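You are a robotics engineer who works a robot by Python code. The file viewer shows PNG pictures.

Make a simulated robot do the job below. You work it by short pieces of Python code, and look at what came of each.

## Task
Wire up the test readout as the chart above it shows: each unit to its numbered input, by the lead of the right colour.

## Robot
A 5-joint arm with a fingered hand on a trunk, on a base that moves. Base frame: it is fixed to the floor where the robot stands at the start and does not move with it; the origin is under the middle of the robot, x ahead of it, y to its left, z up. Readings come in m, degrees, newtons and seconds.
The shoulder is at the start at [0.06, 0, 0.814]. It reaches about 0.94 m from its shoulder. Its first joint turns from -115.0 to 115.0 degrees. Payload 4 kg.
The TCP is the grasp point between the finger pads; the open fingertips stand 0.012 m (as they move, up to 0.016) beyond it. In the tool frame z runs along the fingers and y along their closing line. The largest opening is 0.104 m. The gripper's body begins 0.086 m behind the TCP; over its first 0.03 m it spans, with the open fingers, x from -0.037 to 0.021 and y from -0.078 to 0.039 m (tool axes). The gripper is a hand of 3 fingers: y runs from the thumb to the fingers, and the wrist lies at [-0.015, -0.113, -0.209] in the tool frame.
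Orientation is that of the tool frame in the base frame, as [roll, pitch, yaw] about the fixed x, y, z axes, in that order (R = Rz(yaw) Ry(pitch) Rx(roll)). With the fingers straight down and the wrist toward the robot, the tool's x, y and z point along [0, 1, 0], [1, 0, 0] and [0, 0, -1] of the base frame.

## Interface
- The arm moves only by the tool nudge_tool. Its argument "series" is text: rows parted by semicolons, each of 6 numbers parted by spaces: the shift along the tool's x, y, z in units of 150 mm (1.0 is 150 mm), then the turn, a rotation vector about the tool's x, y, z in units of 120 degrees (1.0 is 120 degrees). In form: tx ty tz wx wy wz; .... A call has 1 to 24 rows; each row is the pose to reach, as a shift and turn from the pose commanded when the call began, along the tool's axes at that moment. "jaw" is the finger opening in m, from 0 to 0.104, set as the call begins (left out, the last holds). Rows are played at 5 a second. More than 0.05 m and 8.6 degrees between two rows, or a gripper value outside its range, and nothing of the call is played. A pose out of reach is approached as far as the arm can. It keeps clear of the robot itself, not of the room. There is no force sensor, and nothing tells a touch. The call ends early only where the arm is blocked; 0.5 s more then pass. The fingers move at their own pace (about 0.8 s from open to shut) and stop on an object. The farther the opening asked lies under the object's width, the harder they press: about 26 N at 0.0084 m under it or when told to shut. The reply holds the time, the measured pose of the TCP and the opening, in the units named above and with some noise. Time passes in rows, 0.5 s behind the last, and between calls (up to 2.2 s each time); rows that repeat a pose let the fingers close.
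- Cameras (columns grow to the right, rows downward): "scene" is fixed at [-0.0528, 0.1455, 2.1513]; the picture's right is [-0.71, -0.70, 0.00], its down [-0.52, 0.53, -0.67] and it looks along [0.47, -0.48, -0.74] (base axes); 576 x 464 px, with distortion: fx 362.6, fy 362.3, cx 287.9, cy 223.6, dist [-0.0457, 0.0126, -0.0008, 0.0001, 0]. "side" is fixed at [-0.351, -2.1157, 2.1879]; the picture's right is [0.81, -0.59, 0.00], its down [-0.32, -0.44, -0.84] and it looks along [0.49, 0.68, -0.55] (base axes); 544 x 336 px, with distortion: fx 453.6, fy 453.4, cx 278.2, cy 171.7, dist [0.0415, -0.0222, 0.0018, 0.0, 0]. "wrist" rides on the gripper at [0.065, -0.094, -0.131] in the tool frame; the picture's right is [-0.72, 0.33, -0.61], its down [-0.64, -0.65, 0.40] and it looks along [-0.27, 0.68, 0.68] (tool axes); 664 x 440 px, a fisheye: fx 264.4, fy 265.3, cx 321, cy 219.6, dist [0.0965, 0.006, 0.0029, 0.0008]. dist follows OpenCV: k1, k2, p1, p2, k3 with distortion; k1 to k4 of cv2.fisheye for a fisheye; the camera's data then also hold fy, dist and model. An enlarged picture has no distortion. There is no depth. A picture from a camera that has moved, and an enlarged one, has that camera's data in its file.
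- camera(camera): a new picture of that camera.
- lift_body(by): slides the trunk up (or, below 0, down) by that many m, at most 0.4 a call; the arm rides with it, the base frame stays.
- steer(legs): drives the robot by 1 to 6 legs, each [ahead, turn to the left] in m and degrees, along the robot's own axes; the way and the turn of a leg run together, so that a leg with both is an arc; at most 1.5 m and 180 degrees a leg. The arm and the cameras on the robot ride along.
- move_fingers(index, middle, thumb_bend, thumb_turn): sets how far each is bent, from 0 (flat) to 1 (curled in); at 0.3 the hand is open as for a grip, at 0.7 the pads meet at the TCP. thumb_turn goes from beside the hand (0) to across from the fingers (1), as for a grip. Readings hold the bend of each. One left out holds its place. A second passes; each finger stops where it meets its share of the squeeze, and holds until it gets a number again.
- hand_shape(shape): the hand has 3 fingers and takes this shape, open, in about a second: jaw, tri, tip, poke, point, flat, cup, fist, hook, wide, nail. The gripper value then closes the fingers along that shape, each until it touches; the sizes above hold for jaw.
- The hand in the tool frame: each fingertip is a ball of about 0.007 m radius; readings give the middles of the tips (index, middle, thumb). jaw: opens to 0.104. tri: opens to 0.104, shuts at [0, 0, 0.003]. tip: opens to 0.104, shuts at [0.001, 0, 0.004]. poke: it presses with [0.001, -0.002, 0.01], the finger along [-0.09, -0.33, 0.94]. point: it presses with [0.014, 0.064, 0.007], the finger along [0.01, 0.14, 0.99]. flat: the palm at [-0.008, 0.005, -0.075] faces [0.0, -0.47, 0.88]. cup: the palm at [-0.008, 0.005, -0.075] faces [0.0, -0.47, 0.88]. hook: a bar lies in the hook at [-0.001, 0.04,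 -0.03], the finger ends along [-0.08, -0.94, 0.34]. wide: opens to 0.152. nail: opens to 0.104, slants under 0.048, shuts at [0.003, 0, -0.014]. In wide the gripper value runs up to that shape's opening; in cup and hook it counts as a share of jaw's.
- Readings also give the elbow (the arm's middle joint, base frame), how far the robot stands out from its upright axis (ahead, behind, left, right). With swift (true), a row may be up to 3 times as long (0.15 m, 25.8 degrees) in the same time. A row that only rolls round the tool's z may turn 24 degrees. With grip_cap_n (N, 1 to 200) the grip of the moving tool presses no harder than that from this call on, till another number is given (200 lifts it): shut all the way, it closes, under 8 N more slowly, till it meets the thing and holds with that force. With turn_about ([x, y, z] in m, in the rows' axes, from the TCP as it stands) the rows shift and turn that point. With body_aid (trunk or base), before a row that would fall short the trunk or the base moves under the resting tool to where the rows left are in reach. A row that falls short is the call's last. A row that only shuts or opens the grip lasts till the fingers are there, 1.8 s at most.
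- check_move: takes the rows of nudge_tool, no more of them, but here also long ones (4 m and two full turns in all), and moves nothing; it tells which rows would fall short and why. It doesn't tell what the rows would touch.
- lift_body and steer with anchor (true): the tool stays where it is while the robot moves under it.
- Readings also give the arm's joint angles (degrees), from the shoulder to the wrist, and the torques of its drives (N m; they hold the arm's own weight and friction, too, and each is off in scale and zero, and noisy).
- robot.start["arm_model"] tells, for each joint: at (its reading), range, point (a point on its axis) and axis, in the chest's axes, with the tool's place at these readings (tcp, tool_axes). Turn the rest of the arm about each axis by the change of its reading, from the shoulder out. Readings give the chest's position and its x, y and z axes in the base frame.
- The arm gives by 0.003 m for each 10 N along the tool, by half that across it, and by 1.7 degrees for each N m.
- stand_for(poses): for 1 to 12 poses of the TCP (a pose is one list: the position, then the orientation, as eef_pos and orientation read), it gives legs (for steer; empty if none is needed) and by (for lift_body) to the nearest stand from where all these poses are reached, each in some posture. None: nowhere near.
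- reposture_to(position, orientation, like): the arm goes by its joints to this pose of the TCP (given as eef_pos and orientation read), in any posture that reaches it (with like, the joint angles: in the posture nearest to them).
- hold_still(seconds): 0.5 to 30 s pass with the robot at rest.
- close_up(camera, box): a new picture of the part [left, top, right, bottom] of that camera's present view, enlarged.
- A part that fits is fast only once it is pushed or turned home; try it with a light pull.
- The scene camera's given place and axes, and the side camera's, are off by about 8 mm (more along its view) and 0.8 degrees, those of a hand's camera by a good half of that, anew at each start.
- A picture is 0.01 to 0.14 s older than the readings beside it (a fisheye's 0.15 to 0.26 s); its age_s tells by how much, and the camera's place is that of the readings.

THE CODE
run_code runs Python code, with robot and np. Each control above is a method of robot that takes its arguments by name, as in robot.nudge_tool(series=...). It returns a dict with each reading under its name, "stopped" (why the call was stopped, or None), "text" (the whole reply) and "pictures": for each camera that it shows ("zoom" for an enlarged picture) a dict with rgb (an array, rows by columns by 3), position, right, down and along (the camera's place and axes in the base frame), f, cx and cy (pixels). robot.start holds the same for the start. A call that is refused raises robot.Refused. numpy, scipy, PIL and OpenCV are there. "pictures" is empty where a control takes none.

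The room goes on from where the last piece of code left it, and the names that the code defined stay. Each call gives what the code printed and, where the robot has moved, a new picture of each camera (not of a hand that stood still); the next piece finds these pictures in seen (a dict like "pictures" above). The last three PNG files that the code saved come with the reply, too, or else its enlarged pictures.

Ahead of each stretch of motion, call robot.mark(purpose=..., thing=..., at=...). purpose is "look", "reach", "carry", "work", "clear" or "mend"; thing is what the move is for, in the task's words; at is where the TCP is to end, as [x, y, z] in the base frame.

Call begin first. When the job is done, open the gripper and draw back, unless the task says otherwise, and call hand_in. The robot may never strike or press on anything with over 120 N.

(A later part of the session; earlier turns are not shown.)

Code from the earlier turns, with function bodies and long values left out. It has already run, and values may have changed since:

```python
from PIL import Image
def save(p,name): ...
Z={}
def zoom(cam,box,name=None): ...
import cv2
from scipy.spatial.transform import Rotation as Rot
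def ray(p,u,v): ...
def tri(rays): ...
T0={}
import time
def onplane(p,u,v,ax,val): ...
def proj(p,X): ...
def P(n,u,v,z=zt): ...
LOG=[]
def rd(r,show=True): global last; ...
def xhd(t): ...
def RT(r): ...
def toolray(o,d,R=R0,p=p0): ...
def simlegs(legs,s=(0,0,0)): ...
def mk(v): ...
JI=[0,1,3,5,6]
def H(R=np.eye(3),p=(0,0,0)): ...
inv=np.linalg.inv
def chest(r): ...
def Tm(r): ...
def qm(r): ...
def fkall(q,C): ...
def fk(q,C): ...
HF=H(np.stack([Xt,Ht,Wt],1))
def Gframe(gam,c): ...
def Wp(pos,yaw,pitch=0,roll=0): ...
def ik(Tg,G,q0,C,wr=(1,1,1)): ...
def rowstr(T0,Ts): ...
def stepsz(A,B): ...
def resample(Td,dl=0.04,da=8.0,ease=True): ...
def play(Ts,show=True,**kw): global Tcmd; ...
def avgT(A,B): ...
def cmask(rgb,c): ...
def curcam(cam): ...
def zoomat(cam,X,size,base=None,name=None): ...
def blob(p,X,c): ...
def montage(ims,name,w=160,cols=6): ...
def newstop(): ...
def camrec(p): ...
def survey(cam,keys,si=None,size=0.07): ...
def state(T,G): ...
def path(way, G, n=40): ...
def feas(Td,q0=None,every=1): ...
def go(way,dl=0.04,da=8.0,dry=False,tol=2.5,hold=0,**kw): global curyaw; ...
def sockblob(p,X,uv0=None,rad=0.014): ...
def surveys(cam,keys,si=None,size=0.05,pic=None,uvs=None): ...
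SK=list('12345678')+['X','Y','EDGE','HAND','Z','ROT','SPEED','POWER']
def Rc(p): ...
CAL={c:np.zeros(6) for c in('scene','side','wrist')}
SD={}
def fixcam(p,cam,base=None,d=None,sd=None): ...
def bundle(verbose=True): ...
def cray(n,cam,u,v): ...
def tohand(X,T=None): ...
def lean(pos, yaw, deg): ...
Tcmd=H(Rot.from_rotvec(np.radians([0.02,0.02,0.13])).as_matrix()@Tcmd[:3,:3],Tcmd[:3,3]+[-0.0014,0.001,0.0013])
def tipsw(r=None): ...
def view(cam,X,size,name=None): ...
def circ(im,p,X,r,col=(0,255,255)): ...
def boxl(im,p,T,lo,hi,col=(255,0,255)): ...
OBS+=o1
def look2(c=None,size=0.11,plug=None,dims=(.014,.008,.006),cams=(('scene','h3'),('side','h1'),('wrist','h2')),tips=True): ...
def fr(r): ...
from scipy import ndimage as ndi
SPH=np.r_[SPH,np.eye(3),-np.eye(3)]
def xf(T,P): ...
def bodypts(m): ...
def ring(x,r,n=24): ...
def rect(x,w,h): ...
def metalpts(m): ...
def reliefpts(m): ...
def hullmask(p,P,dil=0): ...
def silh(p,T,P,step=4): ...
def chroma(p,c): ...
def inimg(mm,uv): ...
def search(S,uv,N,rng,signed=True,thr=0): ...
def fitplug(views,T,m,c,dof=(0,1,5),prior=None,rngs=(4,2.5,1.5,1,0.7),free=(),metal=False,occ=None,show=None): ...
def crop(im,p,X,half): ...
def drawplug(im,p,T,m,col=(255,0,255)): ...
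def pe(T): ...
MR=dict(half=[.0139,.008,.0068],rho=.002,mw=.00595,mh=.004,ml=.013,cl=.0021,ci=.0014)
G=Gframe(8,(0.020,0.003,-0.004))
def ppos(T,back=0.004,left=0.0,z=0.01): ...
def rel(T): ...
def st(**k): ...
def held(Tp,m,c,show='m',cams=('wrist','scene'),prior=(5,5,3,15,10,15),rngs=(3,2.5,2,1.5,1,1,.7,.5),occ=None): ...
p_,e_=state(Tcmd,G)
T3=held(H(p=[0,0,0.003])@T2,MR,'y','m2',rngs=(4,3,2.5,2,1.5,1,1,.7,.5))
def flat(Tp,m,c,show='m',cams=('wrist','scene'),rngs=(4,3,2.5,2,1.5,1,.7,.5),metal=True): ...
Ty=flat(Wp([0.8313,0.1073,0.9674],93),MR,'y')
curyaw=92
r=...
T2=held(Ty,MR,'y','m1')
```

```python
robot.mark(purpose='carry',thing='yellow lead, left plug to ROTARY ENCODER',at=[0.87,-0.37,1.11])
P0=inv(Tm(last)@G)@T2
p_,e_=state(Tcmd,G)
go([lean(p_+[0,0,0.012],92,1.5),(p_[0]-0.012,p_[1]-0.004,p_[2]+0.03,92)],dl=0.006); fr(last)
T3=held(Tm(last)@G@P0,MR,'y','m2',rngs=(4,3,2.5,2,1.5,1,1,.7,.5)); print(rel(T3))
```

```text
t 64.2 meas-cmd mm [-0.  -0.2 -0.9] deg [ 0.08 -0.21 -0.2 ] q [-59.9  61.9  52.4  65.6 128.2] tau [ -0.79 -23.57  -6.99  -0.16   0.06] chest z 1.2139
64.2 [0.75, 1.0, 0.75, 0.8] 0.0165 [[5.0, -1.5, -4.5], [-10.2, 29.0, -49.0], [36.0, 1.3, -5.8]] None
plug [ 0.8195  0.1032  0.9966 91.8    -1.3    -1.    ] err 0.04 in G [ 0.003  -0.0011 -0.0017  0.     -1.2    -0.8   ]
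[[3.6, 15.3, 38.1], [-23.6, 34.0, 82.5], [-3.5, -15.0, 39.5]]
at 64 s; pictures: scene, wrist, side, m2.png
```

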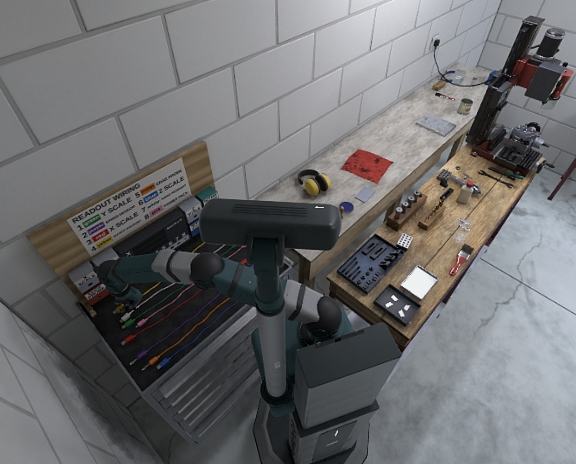

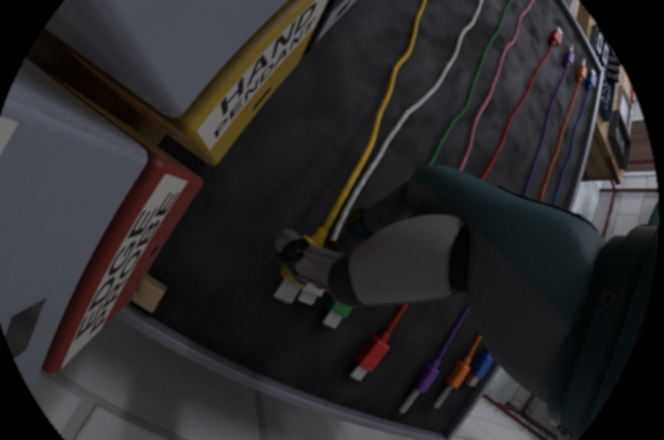

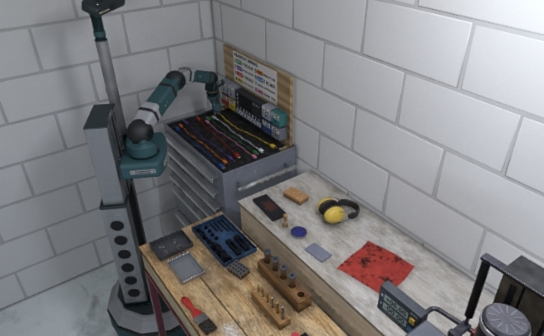

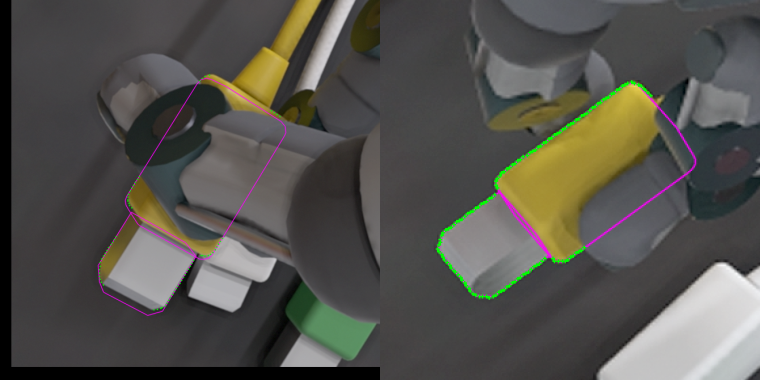

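```python
P0=inv(Tm(last)@G)@T3
go([(0.77,0.10,1.09,100),(0.66,0.085,1.13,116),(0.58,0.045,1.15,128)],dl=0.03); fr(last)
T3=held(Tm(last)@G@P0,MR,'y','m2')
view('side',np.array([0.8,-0.25,1.0]),0.5,'d1')
```

```text
t 67.1 meas-cmd mm [ 1.1  0.  -0.2] deg [-0.1   0.17  0.1 ] q [-66.8  14.  107.5  58.6  98.9] tau [ -0.61 -12.34  -7.09   0.01   0.09] chest z 1.2139
67.1 [0.75, 1.0, 0.75, 0.8] 0.0165 [[5.0, -1.5, -4.5], [-10.2, 29.0, -49.0], [36.0, 1.3, -5.8]] None
plug [  0.5801   0.0498   1.1502 132.7     11.3      7.8   ] err 0.19 in G [ 0.0043 -0.0022  0.0004  4.6    11.3     7.6   ]
at 67 s; pictures: scene, wrist, side, m2.png, d1.png
```

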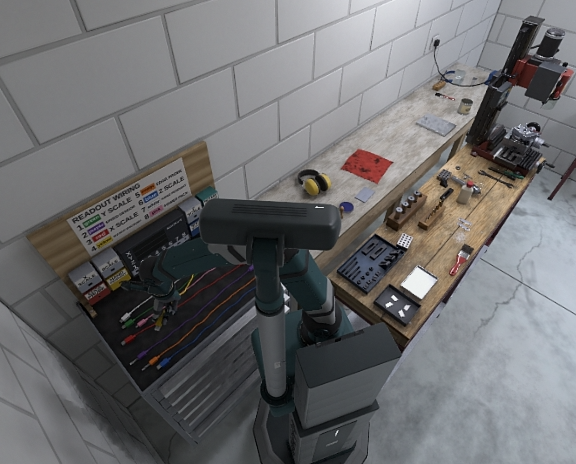

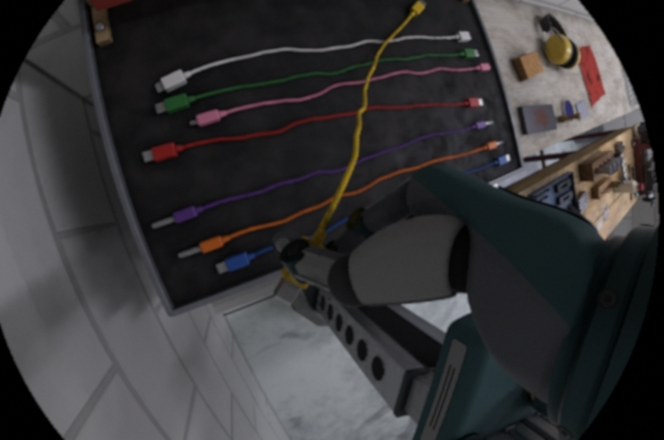

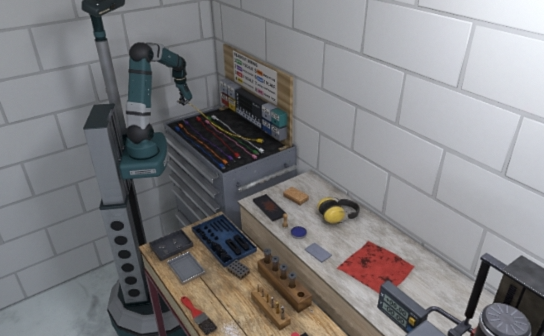

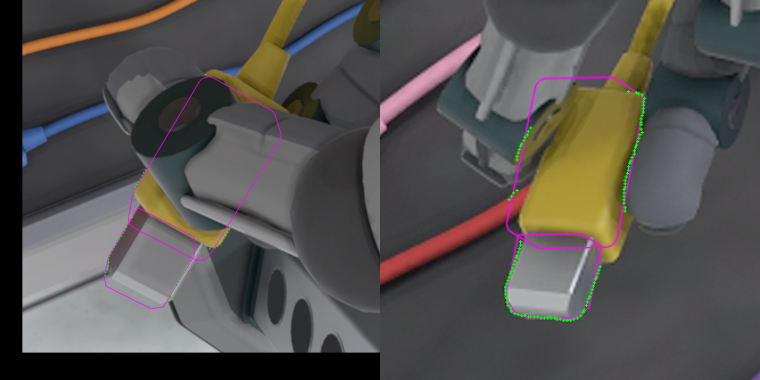

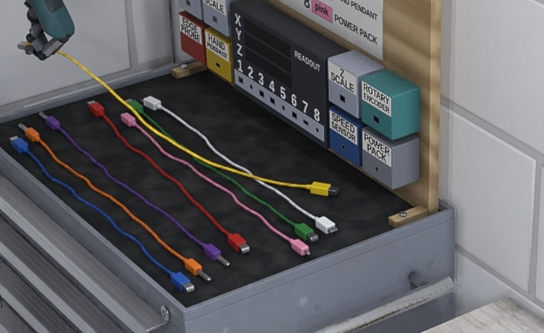

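```python
def coarse(p,T,m,c,rng=6,occ=None):
    S=np.sqrt(np.maximum(chroma(p,c),0)+8); ppm=p['f']/((T[:3,3]-p['position'])@p['along'])/1000
    S=cv2.GaussianBlur(S,(0,0),0.35*ppm); gx=cv2.Sobel(S,cv2.CV_32F,1,0); gy=cv2.Sobel(S,cv2.CV_32F,0,1)
    P=bodypts(m); I,J,F,N=silh(p,T,P,max(2,0.8*ppm)); uv=proj(p,xf(T,P[I]*(1-F)+P[J]*F))
    ex=hullmask(p,xf(T,reliefpts(m)),0.8*ppm)|hullmask(p,xf(T,metalpts(m)),0.3*ppm)
    if occ: ex|=occ(p)
    ok=~inimg(ex,uv); uv=uv[ok];N=N[ok]
    if len(uv)<5: return np.zeros(2),ppm
    t=np.arange(-rng,rng+.01,0.25)*ppm; D=np.stack(np.meshgrid(t,t),-1).reshape(-1,2); Q=uv[None]+D[:,None]
    g=-(ndi.map_coordinates(gx,[Q[...,1],Q[...,0]],order=1)*N[:,0]+ndi.map_coordinates(gy,[Q[...,1],Q[...,0]],order=1)*N[:,1])
    sc=np.sign(g)*np.sqrt(np.abs(g)); return D[sc.sum(1).argmax()],ppm
def caps(p,T,segs,dil=0.0):
    mm=np.zeros(p['rgb'].shape[:2],np.uint8)
    for a,b,r in segs: mm|=hullmask(p,xf(T,np.r_[np.array(a)+SPH*(r+dil),np.array(b)+SPH*(r+dil)]))
    return mm
def handocc(Tplug):
    Th=Tm(last)@HF; t=xhd(last['fingertips'])
    th=t[2]; ip=th+[-0.0055,-0.001,-0.022]; mcp=th+[-0.013,0.006,-0.048]
    base=[(th*0.4+ip*0.6,ip,0.0095),(ip,mcp,0.0095),(mcp,np.array([0.005,0.03,-0.10]),0.015),
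          ((0.007,0.011,-0.005),(0.011,0.039,-0.014),0.008),((0.011,0.039,-0.014),(0.014,0.06,-0.055),0.009),
          ((-0.012,0.036,-0.013),(-0.013,0.06,-0.055),0.0095),((-0.012,0.036,-0.013),(-0.011,0.018,-0.039),0.009),((-0.011,0.018,-0.039),t[1],0.008),
          ((0,0.055,-0.06),(-0.012,0.036,-0.15),0.028),((-0.015,0.036,-0.15),(-0.015,0.036,-0.235),0.042)]
    tips=[(th,ip,0.0088),(t[0],np.array([0.007,0.011,-0.005]),0.0078)]
    def occ(p):
        dpl=np.linalg.norm(Tplug[:3,3]-p['position']); sg=[]
        for a,b,r in base+tips:
            mid=xf(Th,(np.array(a)+np.array(b))/2)[0]
            if np.linalg.norm(mid-p['position'])<dpl+0.001: sg.append((a,b,r))
        return caps(p,Th,sg,0.0004)
    return occ
def held(Tp,m,c,show='m',cams=('wrist','scene','side'),prior=(3,1.5,2,8,10,10),rngs=(1.5,1.2,1,.8,.7,.5),quiet=False):
    occ=handocc(Tp); vs=[]
    for cm in cams:
        v=view(cm,Tp[:3,3],0.07 if cm=='wrist' else 0.05)
        if v is None: continue
        if cm!='wrist':
            bm=hullmask(v,xf(Tp,np.r_[bodypts(m),metalpts(m)])); vis=1-(bm&occ(v)).sum()/max(bm.sum(),1)
            S=chroma(v,c); fr_=((S>(100 if c=='w' else 22))&(hullmask(v,xf(Tp,bodypts(m)),6)>0)).sum()/max(bm.sum(),1)
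            if vis<0.25 or fr_<0.12: print(cm,'hidden %.2f %.2f'%(vis,fr_)); continue
            d,ppm=coarse(v,Tp,m,c,4,occ); v['cx']+=d[0]; v['cy']+=d[1]; v['shift']=d/ppm; v['wt']=0.7 if cm=='scene' else 0.5
        vs.append(v)
    T,_,e=fitplug(vs,Tp,m,c,dof=range(6),prior=prior,metal=True,rngs=rngs,show=show,occ=occ)
    if not quiet: print('plug',pe(T),'err %.2f'%e,'in G',pe(inv(Tm(last)@G)@T),[(v['cam'],np.round(v['shift'],1)) for v in vs if 'shift' in v])
    return T
T3=held(Tm(last)@G@P0,MR,'y','m2')
def findplug(Tg,m,c,cams,show='m',yaws=(-20,-10,0,10,20),rng=12,dof=(0,1,5)):
    vs=[view(cm,Tg[:3,3],0.09 if cm=='wrist' else 0.07) for cm in cams]; vs=[v for v in vs if v is not None]
    v=vs[0]; bl=blob(v,Tg[:3,3],c); T=Tg.copy(); T[:3,3]=onplane(v,*bl[0],2,Tg[2,3]); best=None
    for dy in yaws:
        T1,_,e=fitplug(vs,T@Wp([0,0,0],dy),m,c,dof=dof,rngs=(3,2,1.5,1))
        if best is None or e<best[0]: best=(e,T1)
    T,_,e=fitplug(vs,best[1],m,c,dof=dof,metal=True,rngs=(1.5,1,.7,.5),show=show); print('found',pe(T),'err %.2f'%e); return T
TyR=findplug(Wp([0.85,-0.31,0.9674],-50),MR,'y',('side','wrist'))
```

```text
side hidden 0.21 0.07
plug [  0.5803   0.0479   1.1481 127.5     -1.       0.3   ] err 0.06 in G [ 0.0028 -0.0011 -0.0016 -0.6    -1.      0.1   ] [('scene', array([1. , 2.2]))]
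found [  0.8574  -0.2955   0.9674 -54.8      0.       0.    ] err 0.10
at 67 s; pictures: m2.png, m.png
```

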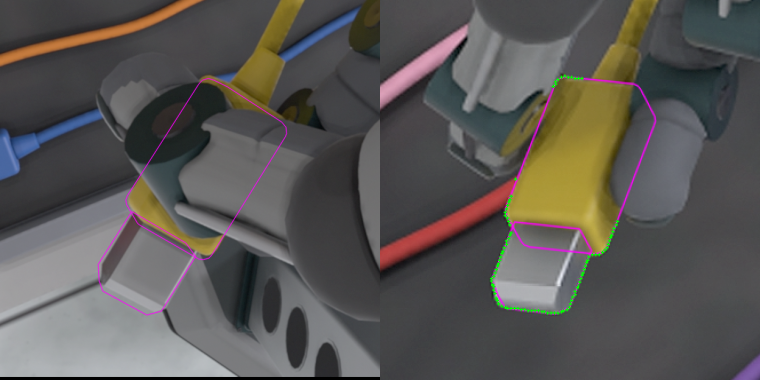

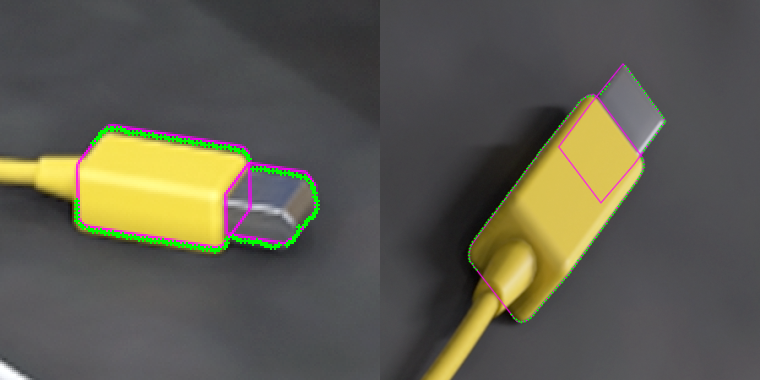

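```python
P0=inv(Tm(last)@G)@T3
go([(0.51,-0.02,1.17,145),(0.455,-0.105,1.185,168)],dl=0.03); fr(last)
TyR=findplug(Wp([0.84,-0.28,0.9674],-40),MR,'y',('side',))
view('side',np.array([0.72,-0.25,1.03]),0.6,'d1')
```

```text
t 69.3 meas-cmd mm [0.1 0.4 0.1] deg [-0.  -0.  -0.1] q [-55.  -14.7 133.2  61.4  47.2] tau [-0.76 -3.63 -7.34 -0.01  0.09] chest z 1.2139
69.3 [0.75, 1.0, 0.75, 0.8] 0.0165 [[5.0, -1.5, -4.5], [-10.2, 29.0, -49.0], [37.3, 3.1, -5.3]] None
found [  0.8369  -0.2738   0.9674 -31.6      0.       0.    ] err 0.00
at 69 s; pictures: scene, wrist, side, m.png, d1.png
```

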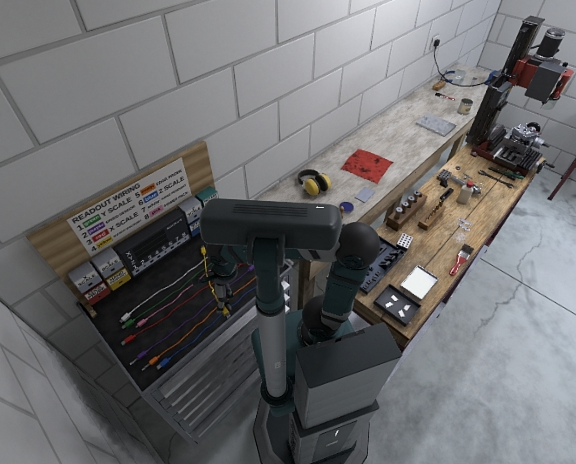

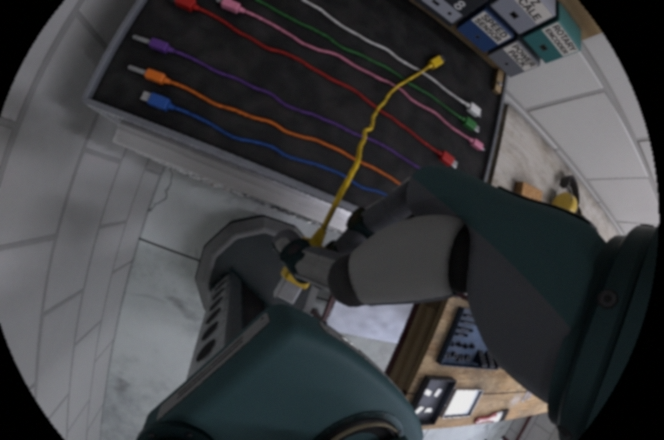

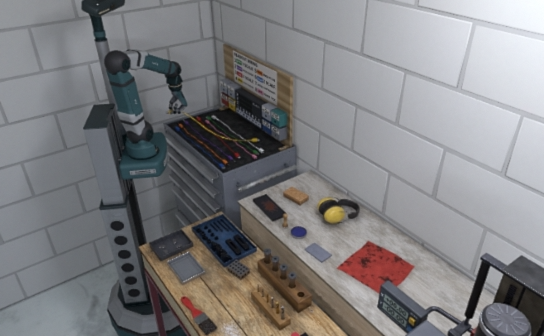

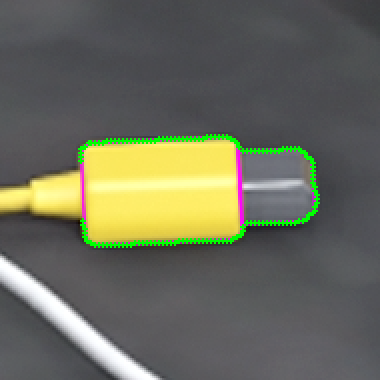

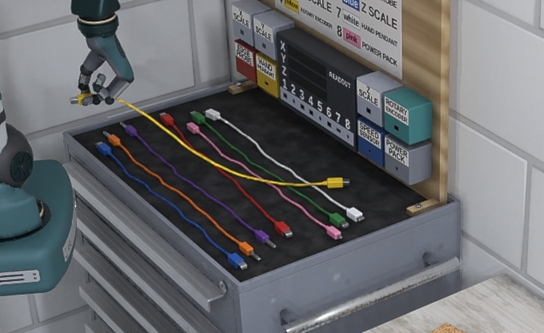

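```python
def surv(keys,cam='wrist',si=None,size=0.05,rad=0.005):
    out=[];ims=[]
    for k in keys:
        p=view(cam,T0[k],size)
        if p is None: continue
        bl=sockblob(p,T0[k],rad=rad); im=(255*(p['rgb']/255.)**0.7).astype(np.uint8); circ(im,p,T0[k],0.001,(255,0,255))
        if bl is not None:
            cs,_=cv2.findContours(bl[1],cv2.RETR_EXTERNAL,cv2.CHAIN_APPROX_NONE); cv2.drawContours(im,cs,-1,(0,255,255),2)
            out.append(dict(key=k,cam=cam,stop=si,p=p['raw'],uv=bl[0])); print(k,np.round((onplane(p,*bl[0],0,T0[k][0])-T0[k])[1:]*1000,1),end=' ')
        im=crop(im,p,T0[k],0.02); im=cv2.resize(im,(300,300)); cv2.putText(im,k,(5,30),0,1,(255,255,0),2); ims.append(im)
    print(); montage(ims,'ms',w=150,cols=6); return out
si=newstop(); o4=surv(['ROT','POWER','Z','SPEED','8','7'],si=si)
go([(0.50,-0.27,1.19,215),(0.60,-0.40,1.18,280),(0.71,-0.415,1.14,330),(0.80,-0.392,1.113,351.5)],dl=0.035); fr(last)
```

```text
ROT [-0.1  0.5] POWER [-0.   0.9] Z [-0.6  0.5] SPEED [-0.5  1. ] 8 [-1.   0.8] 
t 75.5 meas-cmd mm [ 1.9  1.5 -1.2] deg [0.03 0.1  0.2 ] q [ -20.5   35.3   81.3   63.4 -171. ] tau [ -0.1  -18.1   -7.32   0.07   0.05] chest z 1.2139
75.5 [0.75, 1.0, 0.75, 0.8] 0.0165 [[5.0, -1.5, -4.5], [-10.2, 29.0, -49.0], [35.6, 2.3, -5.3]] None
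at 75 s; pictures: scene, wrist, side, ms.png
```

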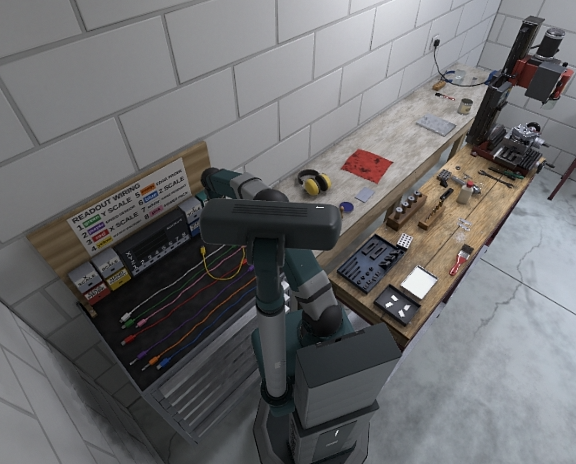

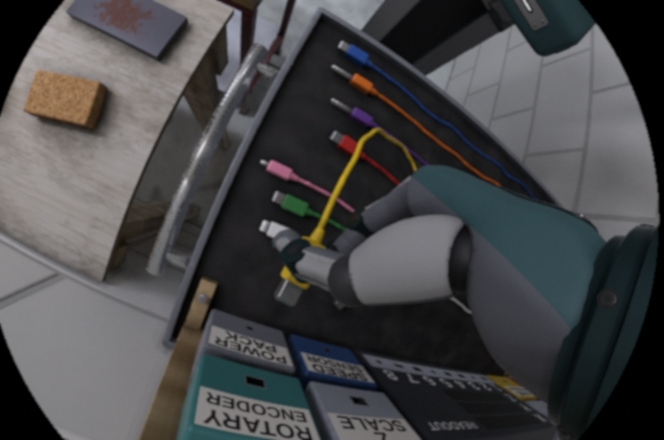

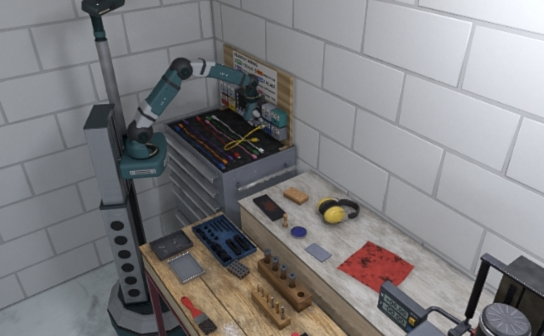

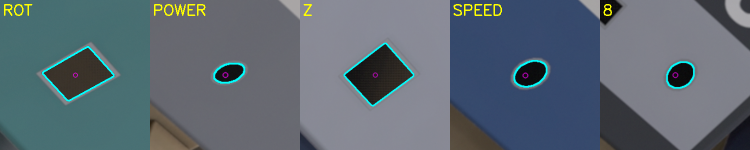

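```python
OBS+=o4
si=newstop(); o5=surv(['ROT','POWER','Z','SPEED','8','7','6','5'],si=si)
T3=held(Tm(last)@G@P0,MR,'y','m2',cams=('wrist','side'))
view('side',np.array([0.83,-0.39,1.11]),0.16,'d1')
```

```text
ROT [2.4 1.9] POWER [2.7 2.9] Z [1.9 1.2] SPEED [2.5 1.5] 7 [ 3.2 -0.2] 6 [ 4.4 -0.9] 5 [ 5.  -1.5] 
plug [  0.8059  -0.3927   1.109  -24.8    -17.6    -29.6   ] err 0.09 in G [  0.0041  -0.0015  -0.0028 -16.5    -17.7    -29.6   ] [('side', array([1. , 0.2]))]
at 75 s; pictures: ms.png, m2.png, d1.png
```

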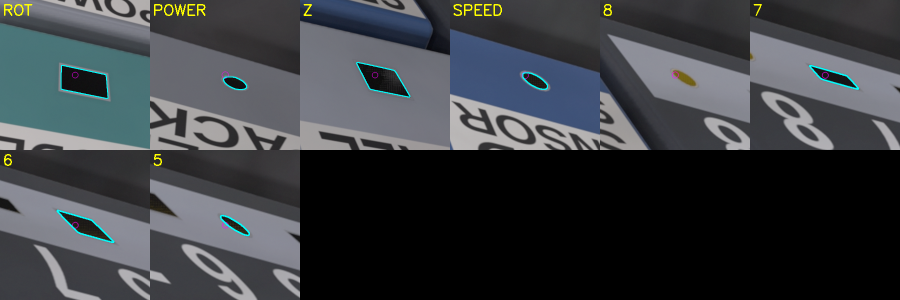

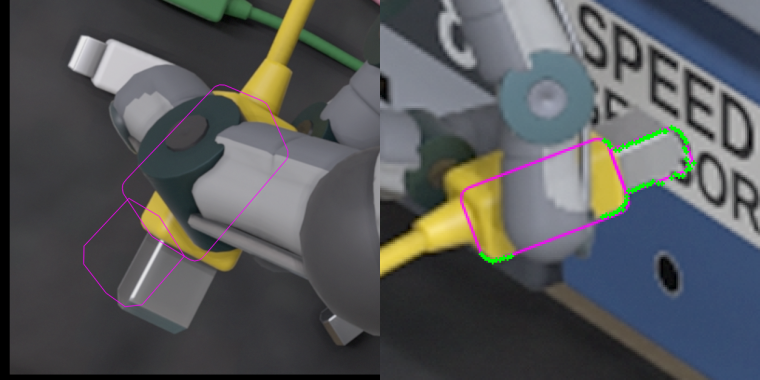

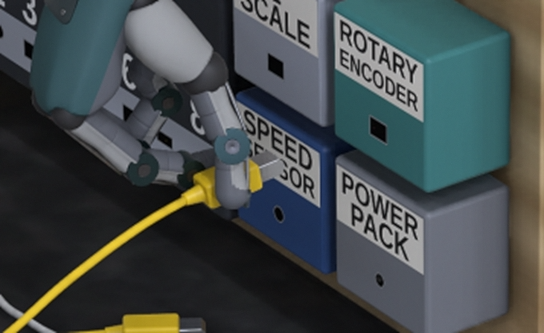

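```python
def caps(p,T,segs,dil=0.0):
    mm=np.zeros(p['rgb'].shape[:2],np.uint8)
    for a,b,r in segs:
        P=xf(T,np.r_[np.array(a)+SPH*(r+dil),np.array(b)+SPH*(r+dil)])
        if ((P-p['position'])@p['along']).min()<0.02: continue
        mm|=hullmask(p,P)
    return mm
OBS+=o5
OBS[:]=[o for o in OBS if o['key']!='bR']
def bundle2():
    import warnings
    with warnings.catch_warnings():
        warnings.simplefilter('ignore'); bundle(False)
    print('wrist',np.round(np.degrees(CAL['wrist'][:3]),2),np.round(CAL['wrist'][3:]*1000,1),'last stop',np.round(np.degrees(SD[max(SD)][:3]),2),np.round(SD[max(SD)][3:]*1000,1))
bundle2()
for k in SK: print(k,T0[k],end='; ')
print(); o5=surv(['ROT','POWER','Z','SPEED','7','6','5'],si=si)
T3=held(Tm(last)@G@P0,MR,'y','m2',cams=('wrist','side'),rngs=(2,1.5,1.2,1,.8,.7,.5))
```

```text
wrist [ 0.11 -0.09 -0.33] [-7.  -4.3  3.9] last stop [-0.02 -0.01 -0.14] [ 0.  -0.3 -0.2]
1 [ 0.8919 -0.0196  1.0304]; 2 [ 0.892  -0.0506  1.0305]; 3 [ 0.892  -0.0816  1.0306]; 4 [ 0.8921 -0.1126  1.0307]; 5 [ 0.8919 -0.1436  1.0311]; 6 [ 0.892  -0.1747  1.0311]; 7 [ 0.8922 -0.2057  1.0311]; 8 [ 0.8923 -0.2368  1.0311]; X [0.8911 0.1349 1.1105]; Y [0.8913 0.0507 1.1106]; EDGE [0.8918 0.1348 1.0297]; HAND [0.8916 0.0505 1.0305]; Z [ 0.8928 -0.3058  1.1109]; ROT [ 0.893  -0.3898  1.1111]; SPEED [ 0.8926 -0.3058  1.0311]; POWER [ 0.8928 -0.3897  1.0314]; 
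ROT [0.6 0. ] POWER [0.9 0.1] Z [ 1.  -0.3] SPEED [ 1.3 -0.6] 7 [ 2.4 -1.5] 6 [ 3.  -1.7] 5 [ 3.5 -2. ] 
plug [  0.8051  -0.3909   1.1091  -7.2     -8.3    -22.6   ] err 0.06 in G [  0.0031   0.0001  -0.0027   1.1     -8.4    -22.6   ] [('side', array([ 1.2, -0.5]))]
at 75 s; pictures: ms.png, m2.png
```

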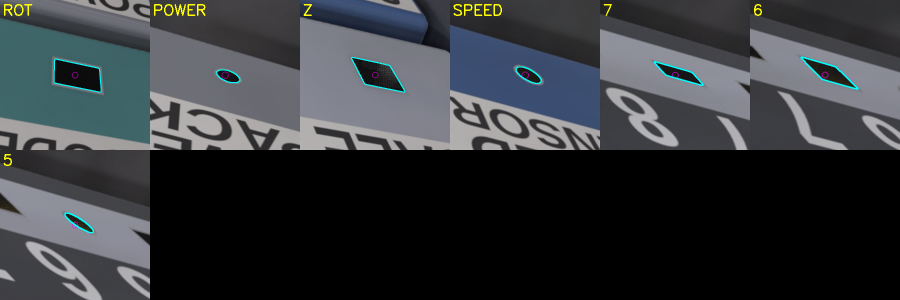

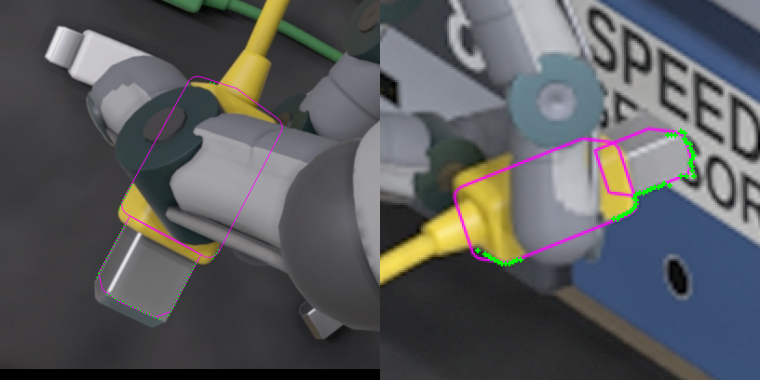

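```python
r=rd(robot.hold_still(seconds=0.5),False); fr(r)
def big(cam,X,half,name,T=None,m=None,px=600,gam=0.7):
    p=view(cam,X,2*half,name); im=(255*(p['rgb']/255.)**gam).astype(np.uint8)
    uv=proj(p,X)[0]; r=half*p['f']/((X-p['position'])@p['along']); s=px/(2*r)
    A=np.array([[s,0,px/2-s*uv[0]],[0,s,px/2-s*uv[1]]]); q=dict(p); q['rgb']=cv2.warpAffine(p['rgb'],A,(px,px),flags=cv2.INTER_CUBIC); im=cv2.warpAffine(im,A,(px,px),flags=cv2.INTER_CUBIC)
    q['f']=p['f']*s; q['cx']=p['cx']*s+A[0,2]; q['cy']=p['cy']*s+A[1,2]; Z[name]=q
    if T is not None: drawplug(im,q,T,m)
    Image.fromarray(im).save(name+'.png'); return q
X=xf(T3,[0.006,0,0])[0]
big('wrist',X,0.03,'w1'); big('side',X,0.035,'d1')
```

```text
76.0 [0.75, 1.0, 0.75, 0.8] 0.0165 [[5.0, -1.5, -4.5], [-10.2, 29.0, -49.0], [35.6, 2.3, -5.3]] None
at 76 s; pictures: scene, wrist, side, w1.png, d1.png
```

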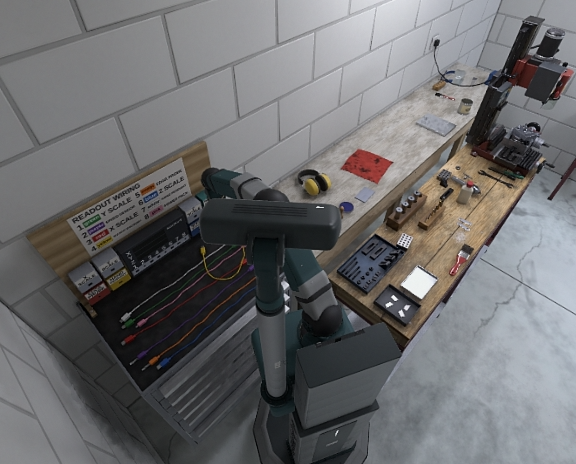

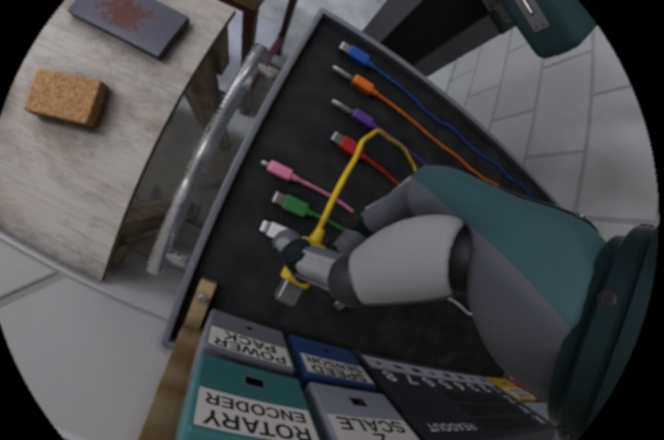

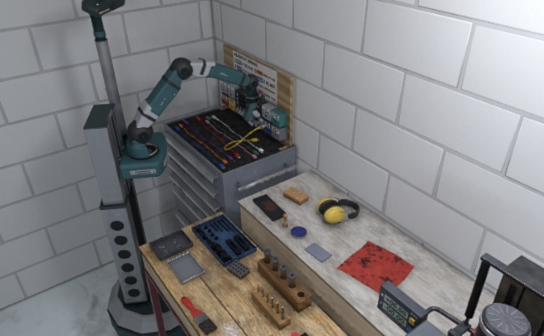

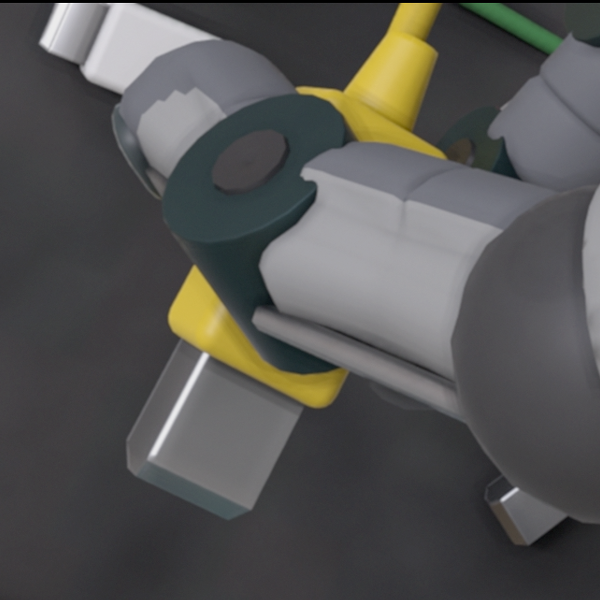

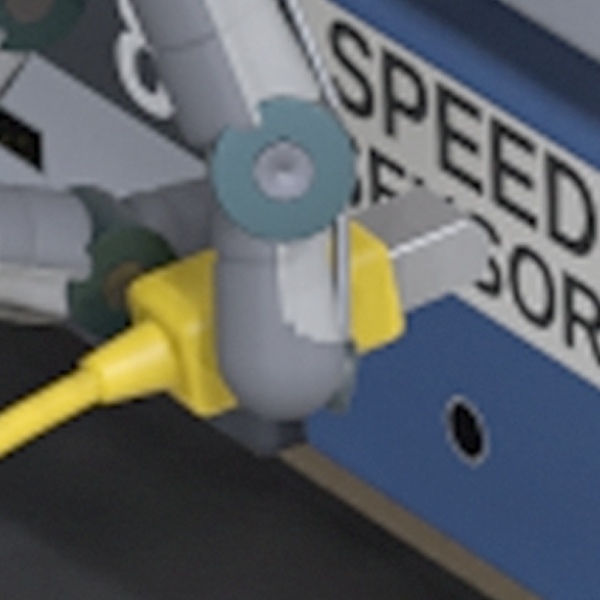

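```python
def metaledges(m):
    P=metalpts(m); F=[]
    for k in(0,4):
        for i in range(4): j=(i+1)%4; F.append([k+i,k+j,k+4+j,k+4+i])
    F.append([8,9,10,11]); cen=P.mean(0); NF=[];E={}
    for fi,f in enumerate(F):
        n=np.cross(P[f[1]]-P[f[0]],P[f[2]]-P[f[0]]); n/=np.linalg.norm(n); n*=np.sign(n@(P[f].mean(0)-cen)); NF.append(n)
        for a,b in zip(f,f[1:]+f[:1]):
            if a<4 and b<4: continue
            E.setdefault((min(a,b),max(a,b)),[]).append(fi)
    return P,F,np.array(NF),E
def fproj(p,X):
    c=(X-p['position'])@p['R']; return c[...,:2]/c[...,2:]*p['f']+[p['cx'],p['cy']]
def samples(p,T,m,oc):
    # 3D points and tangents (plug frame); kind 1 = body outline (signed colour edge), 0 = metal edge
    ppm=p['f']/((T[:3,3]-p['position'])@p['along'])/1000; cp=xf(inv(T),p['position'])[0]; front=cp[0]>m['half'][0]
    out=[]
    def sil(P,kind):
        I,J,F,N=silh(p,T,P,0.5*ppm); X=P[I]*(1-F)+P[J]*F; t=P[J]-P[I]; return X,t/np.linalg.norm(t,axis=1)[:,None],np.full(len(X),kind)
    X,t,k=sil(bodypts(m),1); ex=oc|hullmask(p,xf(T,reliefpts(m)),0.8*ppm)
    if front: ex=ex|hullmask(p,xf(T,metalpts(m)),0.3*ppm)
    ok=~inimg(ex,fproj(p,xf(T,X))); out.append((X[ok],t[ok],k[ok]))
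    if 'mr' in m: X,t,k=sil(metalpts(m),0); keep=X[:,0]>m['half'][0]+0.0008; X,t,k=X[keep],t[keep],k[keep]
    else:
        P,F,NF,E=metaledges(m); vis=[NF[i]@(cp-P[F[i][0]])/np.linalg.norm(cp)>0.08 for i in range(len(F))]; X=[];t=[]
        for (a,b),fs in E.items():
            if any(vis[f] for f in fs):
                L=np.linalg.norm(np.diff(fproj(p,xf(T,P[[a,b]])),axis=0))/ppm; n=max(1,int(L/0.5))
                for s in(np.arange(n)+.5)/n: X.append(P[a]*(1-s)+P[b]*s); t.append((P[b]-P[a])/np.linalg.norm(P[b]-P[a]))
        X=np.array(X);t=np.array(t);k=np.zeros(len(X))
    ex=oc if front else oc|hullmask(p,xf(T,bodypts(m)),0.5*ppm)
    ok=~inimg(ex,fproj(p,xf(T,X))); out.append((X[ok],t[ok],k[ok]))
    return [np.concatenate(z) for z in zip(*out)]
def prep(p,c,sig,ppm):
    s=max(sig*ppm,0.9); S=np.sqrt(np.maximum(chroma(p,c),0)+8); L=np.log(p['rgb'].astype(np.float32).mean(2)+10)
    o=[]
    for A in(S,L):
        A=cv2.GaussianBlur(A.astype(np.float32),(0,0),s); o+=[cv2.Sobel(A,cv2.CV_32F,1,0)/8*s*2.5,cv2.Sobel(A,cv2.CV_32F,0,1)/8*s*2.5]
    return np.stack(o,-1)
def edgefit(vs,T0_,m,c,occ=None,sd=(2,1,1.5,8,8,6),shift=1.5,seed=0,levels=(0.6,0.35,0.2,0.12),N=300,it=7):
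    rs=np.random.RandomState(seed); ns=sum(v['cam']!='wrist' for v in vs) if len(vs)>1 else 0
    pr=np.r_[np.array(sd[:3])/1000,np.radians(sd[3:]),[shift]*(2*ns)]; mu=np.zeros(len(pr)); Cv=np.diag(pr**2)
    for v in vs: v['R']=Rc(v); v['oc']=occ(v) if occ else np.zeros(v['rgb'].shape[:2],np.uint8); v['ppm']=v['f']/((T0_[:3,3]-v['position'])@v['along'])/1000; v['c0']=v.get('c0',(v['cx'],v['cy']))
    def pose(x): return T0_@H(Rot.from_rotvec(x[3:6]).as_matrix(),x[:3])
    def setshift(x):
        j=6
        for v in vs:
            v['cx'],v['cy']=v['c0']
            if ns and v['cam']!='wrist': v['shift']=x[j:j+2].copy(); v['cx']+=x[j]*v['ppm']; v['cy']+=x[j+1]*v['ppm']; j+=2
    for lv in levels:
        Gs=[prep(v,c,lv,v['ppm']) for v in vs]; setshift(mu); Ss=[samples(v,pose(mu),m,v['oc']) for v in vs]; setshift(mu*0)
        for _ in range(it):
            Xs=rs.multivariate_normal(mu,Cv,N); Xs[0]=mu; R=T0_[:3,:3]@Rot.from_rotvec(Xs[:,3:6]).as_matrix(); tt=xf(T0_,Xs[:,:3]); sc=-1.0*((Xs/pr)**2).sum(1); j=6; tot=0
            for v,Gm,(X,t,k) in zip(vs,Gs,Ss):
                W=np.einsum('nij,kj->nki',R,X)+tt[:,None]; uv=fproj(v,W); d=fproj(v,W+1e-4*np.einsum('nij,kj->nki',R,t))-uv; d/=np.linalg.norm(d,axis=2)[...,None]+1e-12
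                if ns and v['cam']!='wrist': uv=uv+Xs[:,None,j:j+2]*v['ppm']; j+=2
                if len(X)==0: continue
                g=cv2.remap(Gm,uv[...,0].astype(np.float32),uv[...,1].astype(np.float32),cv2.INTER_LINEAR)
                gs=-(g[...,0]*d[...,1]-g[...,1]*d[...,0]); gl=np.abs(g[...,2]*d[...,1]-g[...,3]*d[...,0])-0.5*np.abs(g[...,2]*d[...,0]+g[...,3]*d[...,1])
                e=np.where(k>0,np.tanh(gs/3.5),np.tanh(gl/0.3)); sc+=e.sum(1)*(1 if v['cam']=='wrist' else 0.7); tot+=len(X)
            o=np.argsort(-sc)[:N//8]; w=np.log(len(o)+.5)-np.log(np.arange(1,len(o)+1)); w/=w.sum(); D=Xs[o]-mu; mu=w@Xs[o]; Cv=0.6*(D.T*w)@D+0.35*Cv+np.diag((pr*lv*0.02)**2)
        Cv=Cv+np.diag((pr*lv*0.15)**2)
    setshift(mu); return pose(mu),sc.max(),tot
def drawedges(v,T,m,half=0.028,px=380):
    X=xf(T,[0.005+(0.008 if m['ml']>0.02 else 0),0,0])[0]; half+=0.008 if m['ml']>0.02 else 0; uv=fproj(v,X); s=px/(2000*half*v['ppm']); A=np.array([[s,0,px/2-s*uv[0]],[0,s,px/2-s*uv[1]]])
    im=cv2.warpAffine((255*(v['rgb']/255.)**0.7).astype(np.uint8),A,(px,px),flags=cv2.INTER_LINEAR)
    P,t,k=samples(v,T,m,v['oc'])
    for u,kk in zip(fproj(v,xf(T,P))*s+A[:,2],k): cv2.circle(im,(int(u[0]*8),int(u[1]*8)),5,(255,0,255) if kk else (0,255,0),-1,cv2.LINE_AA,3)
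    return im
def held(Tp,m,c,show='m',cams=('wrist','scene','side'),sd=(2,1,1.5,8,8,6),tries=3,extra=None):
    occ=handocc(Tp); vs=[]
    for cm in cams:
        v=view(cm,xf(Tp,[0.005,0,0])[0],(0.07 if cm=='wrist' else 0.05)+(0.02 if m['ml']>0.02 else 0))
        if v is None: continue
        if cm!='wrist':
            bm=hullmask(v,xf(Tp,bodypts(m))); fr_=((chroma(v,c)>(100 if c=='w' else 22))&(hullmask(v,xf(Tp,bodypts(m)),6)>0)).sum()/max(bm.sum(),1)
            if fr_<0.12: print(cm,'hidden %.2f'%fr_); continue
        vs.append(v)
    oc=occ if extra is None else (lambda p: occ(p)|extra(p))
    R=[]
    for s in range(tries):
        T,sc,tot=edgefit(vs,Tp,m,c,oc,sd,seed=s); R.append((sc,T,tot,[(v['cx'],v['cy'],v.get('shift')) for v in vs]))
    R.sort(key=lambda z:-z[0]); sc,T,tot,sh=R[0]
    for v,q in zip(vs,sh): v['cx'],v['cy']=q[:2]
    print('plug',pe(T),'score %.0f/%d'%(sc,tot),'in G',pe(inv(Tm(last)@G)@T),[np.round(q[2],1) for q in sh if q[2] is not None],'others',[(round(z[0]),pe(z[1])[3:].tolist()) for z in R[1:]])
    if show: Image.fromarray(np.hstack([drawedges(v,T,m,px=380 if len(vs)<3 else 320) for v in vs])).save(show+'.png')
    return T
t0=time.time(); T3=held(Tm(last)@G@P0,MR,'y','m2',cams=('wrist','side')); print(time.time()-t0)
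```

```text
plug [ 0.8053 -0.3932  1.1101 -6.9    -8.8    -3.3   ] score 205/366 in G [ 0.004  -0.0014 -0.0029  1.6    -8.7    -3.3   ] [array([-0.2, -1.3])] others [(205, [-6.9, -8.8, -3.3]), (204, [-6.9, -8.7, -3.6])]
8.96795916557312
at 76 s; pictures: m2.png
```

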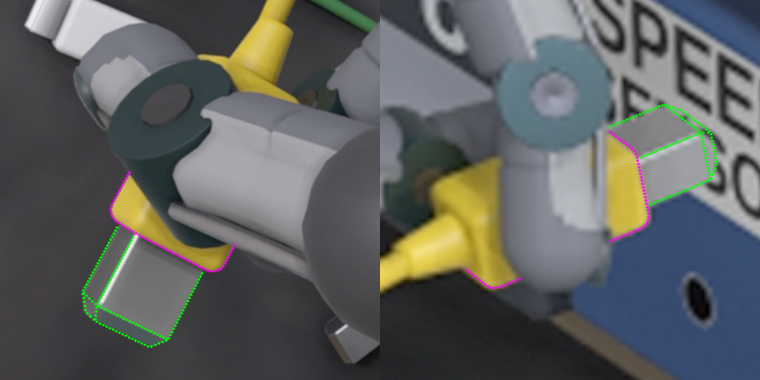

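```python
OBS[:]=[o for o in OBS if not(o['cam']=='wrist' and o['stop']==si)]
si=newstop(); o5=surv(['ROT','POWER','Z','SPEED','7','6','5'],si=si,rad=0.007); OBS+=o5; bundle2()
o5=surv(['ROT','POWER','Z','SPEED','7','6','5'],si=si); print(T0['ROT'],T0['4'])
q=fixcam(Z['s_ur'],'scene'); a=onplane(q,408,88,0,T0['ROT'][0]); print('ROT top right',a,'back',onplane(q,347,46,2,a[2]))
q=fixcam(Z['s_ur'],'scene'); a=onplane(q,134,262,0,T0['8'][0]); print('readout top right',a,'back',onplane(q,83,215,2,a[2]))
print('socket size',[np.round(onplane(fixcam(Z['sk1'],'scene'),*uv,0,0.892)[1:],4) for uv in[(162,309),(210,277),(218,295),(171,327)]])
```

```text
ROT [-0.8 -2.3] POWER [-0.7 -2.3] Z [-1.4 -1.3] SPEED [-1.2 -1. ] 7 [-3.1  0.6] 6 [-3.9  1.1] 5 [-4.8  1.6] 
wrist [ 0.12 -0.24 -0.48] [-5.9 -4.   3.6] last stop [0.02 0.01 0.04] [-0.1 -0.1  0.4]
ROT [-0.1 -0.4] POWER [-0.1 -0.1] Z [-0.4 -0.2] SPEED [-0.3  0.1] 7 [-0.9  0.2] 6 [-1.   0.3] 5 [-1.3  0.3] 
[ 0.8928 -0.3897  1.1102] [ 0.8922 -0.1126  1.0302]
ROT top right [ 0.8928 -0.429   1.1596] back [ 0.9419 -0.427   1.1596]
readout top right [ 0.8924 -0.257   1.1581] back [ 0.938  -0.2582  1.1581]
socket size [array([-0.013 ,  1.0337]), array([-0.0265,  1.0338]), array([-0.0262,  1.0261]), array([-0.0128,  1.0259])]
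at 76 s; pictures: ms.png
```

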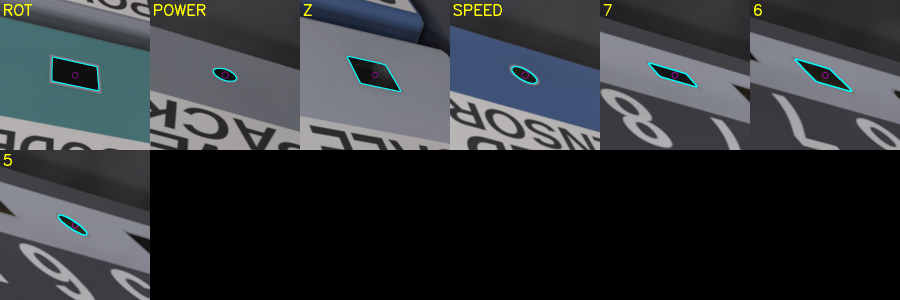

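```python
def aim(key,P,m,depth,dy=0,dz=0,pitch=0,yaw=0,verbose=False,q7=-160,wr=(1,1,1)):
    Gt=G@P@H(p=[m['half'][0]+m['ml'],0,0]); Cc=chest(last); q0=qm(last).copy(); q0[4]=q7
    q,e,a=ik(Wp(T0[key]+[depth,dy,dz],yaw,pitch),Gt,q0,Cc,wr)
    T,pts=fkall(q,Cc)
    if verbose: print('q',q,'res roll,pitch,yaw',a,'mm',e*1000,'wrist',pts[3])
    p,e=state(T,G); return (*p,curyaw+((e[2]-curyaw+180)%360-180),e[1],e[0])
def align(key,P,m,c,show='m',cams=('wrist','scene','side'),ref=None,sd=(2,1.5,2,5,5,4),extra=None):
    Tp=Tm(last)@G@P; occ=handocc(Tp); vs=[]; ref=ref or key
    for cm in cams:
        v=view(cm,xf(Tp,[0.012,0,0])[0],(0.085 if cm=='wrist' else 0.06)+(0.03 if m['ml']>0.02 else 0))
        if v is None: continue
        if cm!='wrist':
            bm=hullmask(v,xf(Tp,bodypts(m))); fr_=((chroma(v,c)>(100 if c=='w' else 22))&(hullmask(v,xf(Tp,bodypts(m)),6)>0)).sum()/max(bm.sum(),1)
            if fr_<0.1: print(cm,'hidden %.2f'%fr_); continue
        else:
            d=sockres(v,ref)
            if d is None: print('socket not found in wrist view')
            else:
                dd=(T0[ref]-v['position'])@v['along']/v['f']; sh=(v['right']*d[0]+v['down']*d[1])*dd
                v['position']=v['position']-sh; Tp=H(p=-sh)@Tp; print('wrist shift mm',np.round(-sh*1000,1))
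        vs.append(v)
    oc=occ if extra is None else (lambda p: occ(p)|extra(p))
    R=[]
    for s in range(2):
        T,sc,tot=edgefit(vs,Tp,m,c,oc,sd,shift=0.15,seed=s); R.append((sc,T,tot))
    R.sort(key=lambda z:-z[0]); sc,T,tot=R[0]
    tip=xf(T,[m['half'][0]+m['ml'],0,0])[0]-T0[key]
    print('tip-socket mm',np.round(tip*1000,1),'ypr',pe(T)[3:],'score %.0f/%d'%(sc,tot),'in G',pe(inv(Tm(last)@G)@T),'other',np.round((xf(R[1][1],[m['half'][0]+m['ml'],0,0])[0]-T0[key])*1000,1))
    ims=[]
    for v in vs:
        v2=dict(v); im=v['rgb'].copy(); w,h=SOCK[key]
        uv=fproj(v,T0[key]+np.array([[0,w,h],[0,-w,h],[0,-w,-h],[0,w,-h]])); cv2.polylines(im,[(uv*8).astype(np.int32)],True,(0,200,255),1,cv2.LINE_AA,3); v2['rgb']=im
        ims.append(drawedges(v2,T@H(),m,half=0.034,px=400 if len(vs)<3 else 330))
    if show: Image.fromarray(np.hstack(ims)).save(show+'.png')
    return T,tip
SOCK={k:(0.0066,0.004) for k in SK}; SOCK.update({k:(0.0033,0.0033) for k in('2','5','8','EDGE','SPEED','POWER')}); SOCK.update({k:(0.0065,0.0027) for k in('7','HAND')})
def sockres(v,key):
    # image offset of the socket's outline from where it is expected
    w,h=SOCK[key]; t=np.arange(24)*2*np.pi/24
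    P=np.c_[0*t,w*np.cos(t),h*np.sin(t)] if w==h else np.array([[0,w,h],[0,-w,h],[0,-w,-h],[0,w,-h]])
    ppm=v['f']/((T0[key]-v['position'])@v['along'])/1000; uv=proj(v,T0[key]+P); c0=uv.mean(0).round().astype(int); r=int(11*ppm); R_=int(4*ppm)
    mm=np.zeros((2*r+1,2*r+1),np.uint8); cv2.fillConvexPoly(mm,((uv-c0+r)*8).astype(np.int32),255,cv2.LINE_AA,3); mm=mm.astype(np.float32)/255
    rg=cv2.dilate(mm,cv2.getStructuringElement(cv2.MORPH_ELLIPSE,(2*int(1.2*ppm)+1,)*2))-mm; K=rg/rg.sum()-mm/mm.sum()
    L=np.log(v['rgb'].astype(np.float32).max(2)+10); pad=r+R_+5; L=cv2.copyMakeBorder(L,pad,pad,pad,pad,cv2.BORDER_REPLICATE)
    if not(0<c0[0]<v['rgb'].shape[1] and 0<c0[1]<v['rgb'].shape[0]): return None
    W=L[c0[1]+pad-r-R_:c0[1]+pad+r+R_+1,c0[0]+pad-r-R_:c0[0]+pad+r+R_+1]; S=cv2.matchTemplate(W,K,cv2.TM_CCORR); iy,ix=np.unravel_index(S.argmax(),S.shape)
    if S.max()<0.15 or min(ix,iy)==0 or max(ix,iy)==2*R_: return None
    return np.array([ix-R_,iy-R_],float)
P0=inv(Tm(last)@G)@T3; print(pe(P0))
robot.mark(purpose='carry',thing='yellow lead into ROTARY ENCODER',at=[0.858,-0.37,1.108])
aim('ROT',P0,MR,0.013,verbose=True,pitch=-1.5)
w=aim('ROT',P0,MR,-0.008,verbose=True,pitch=-1.5); print(w)
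go([w],dl=0.015,hold=3)
T4,tip=align('ROT',P0,MR,'y',cams=('wrist','side'))
```

```text
[ 0.004  -0.0014 -0.0029  1.6    -8.7    -3.3   ]
q [ -21.8615   56.961    42.5509   87.8386 -171.5   ] res roll,pitch,yaw [-3.2638  0.3263 -4.8402] mm [0.0013 0.0124 0.    ] wrist [ 0.883  -0.3467  1.3458]
q [ -21.675    51.029    53.4423   82.8844 -171.5   ] res roll,pitch,yaw [-3.2679  0.3365 -5.0265] mm [0.0014 0.0133 0.    ] wrist [ 0.8621 -0.3466  1.3458]
(np.float64(0.8546421768701207), np.float64(-0.3855232792706002), np.float64(1.1129515943443544), np.float64(353.36808865403816), np.float64(7.363867805090815), np.float64(-0.06280736830447407))
t 77.6 meas-cmd mm [ 0.2 -0.6 -0.4] deg [ 0.13 -0.22  0.16] q [ -21.6   51.3   53.    83.  -171.6] tau [ -0.45 -22.42  -7.13   0.11   0.05] chest z 1.2139
wrist shift mm [-0.8 -0.7 -0.1]
tip-socket mm [-6.9  0.8  0.8] ypr [-4.4 -1.6 -3.2] score 193/346 in G [ 0.0045 -0.0002 -0.0018  2.1    -8.8    -3.6   ] other [-6.9  0.8  0.7]
at 78 s; pictures: scene, wrist, side, m.png
```

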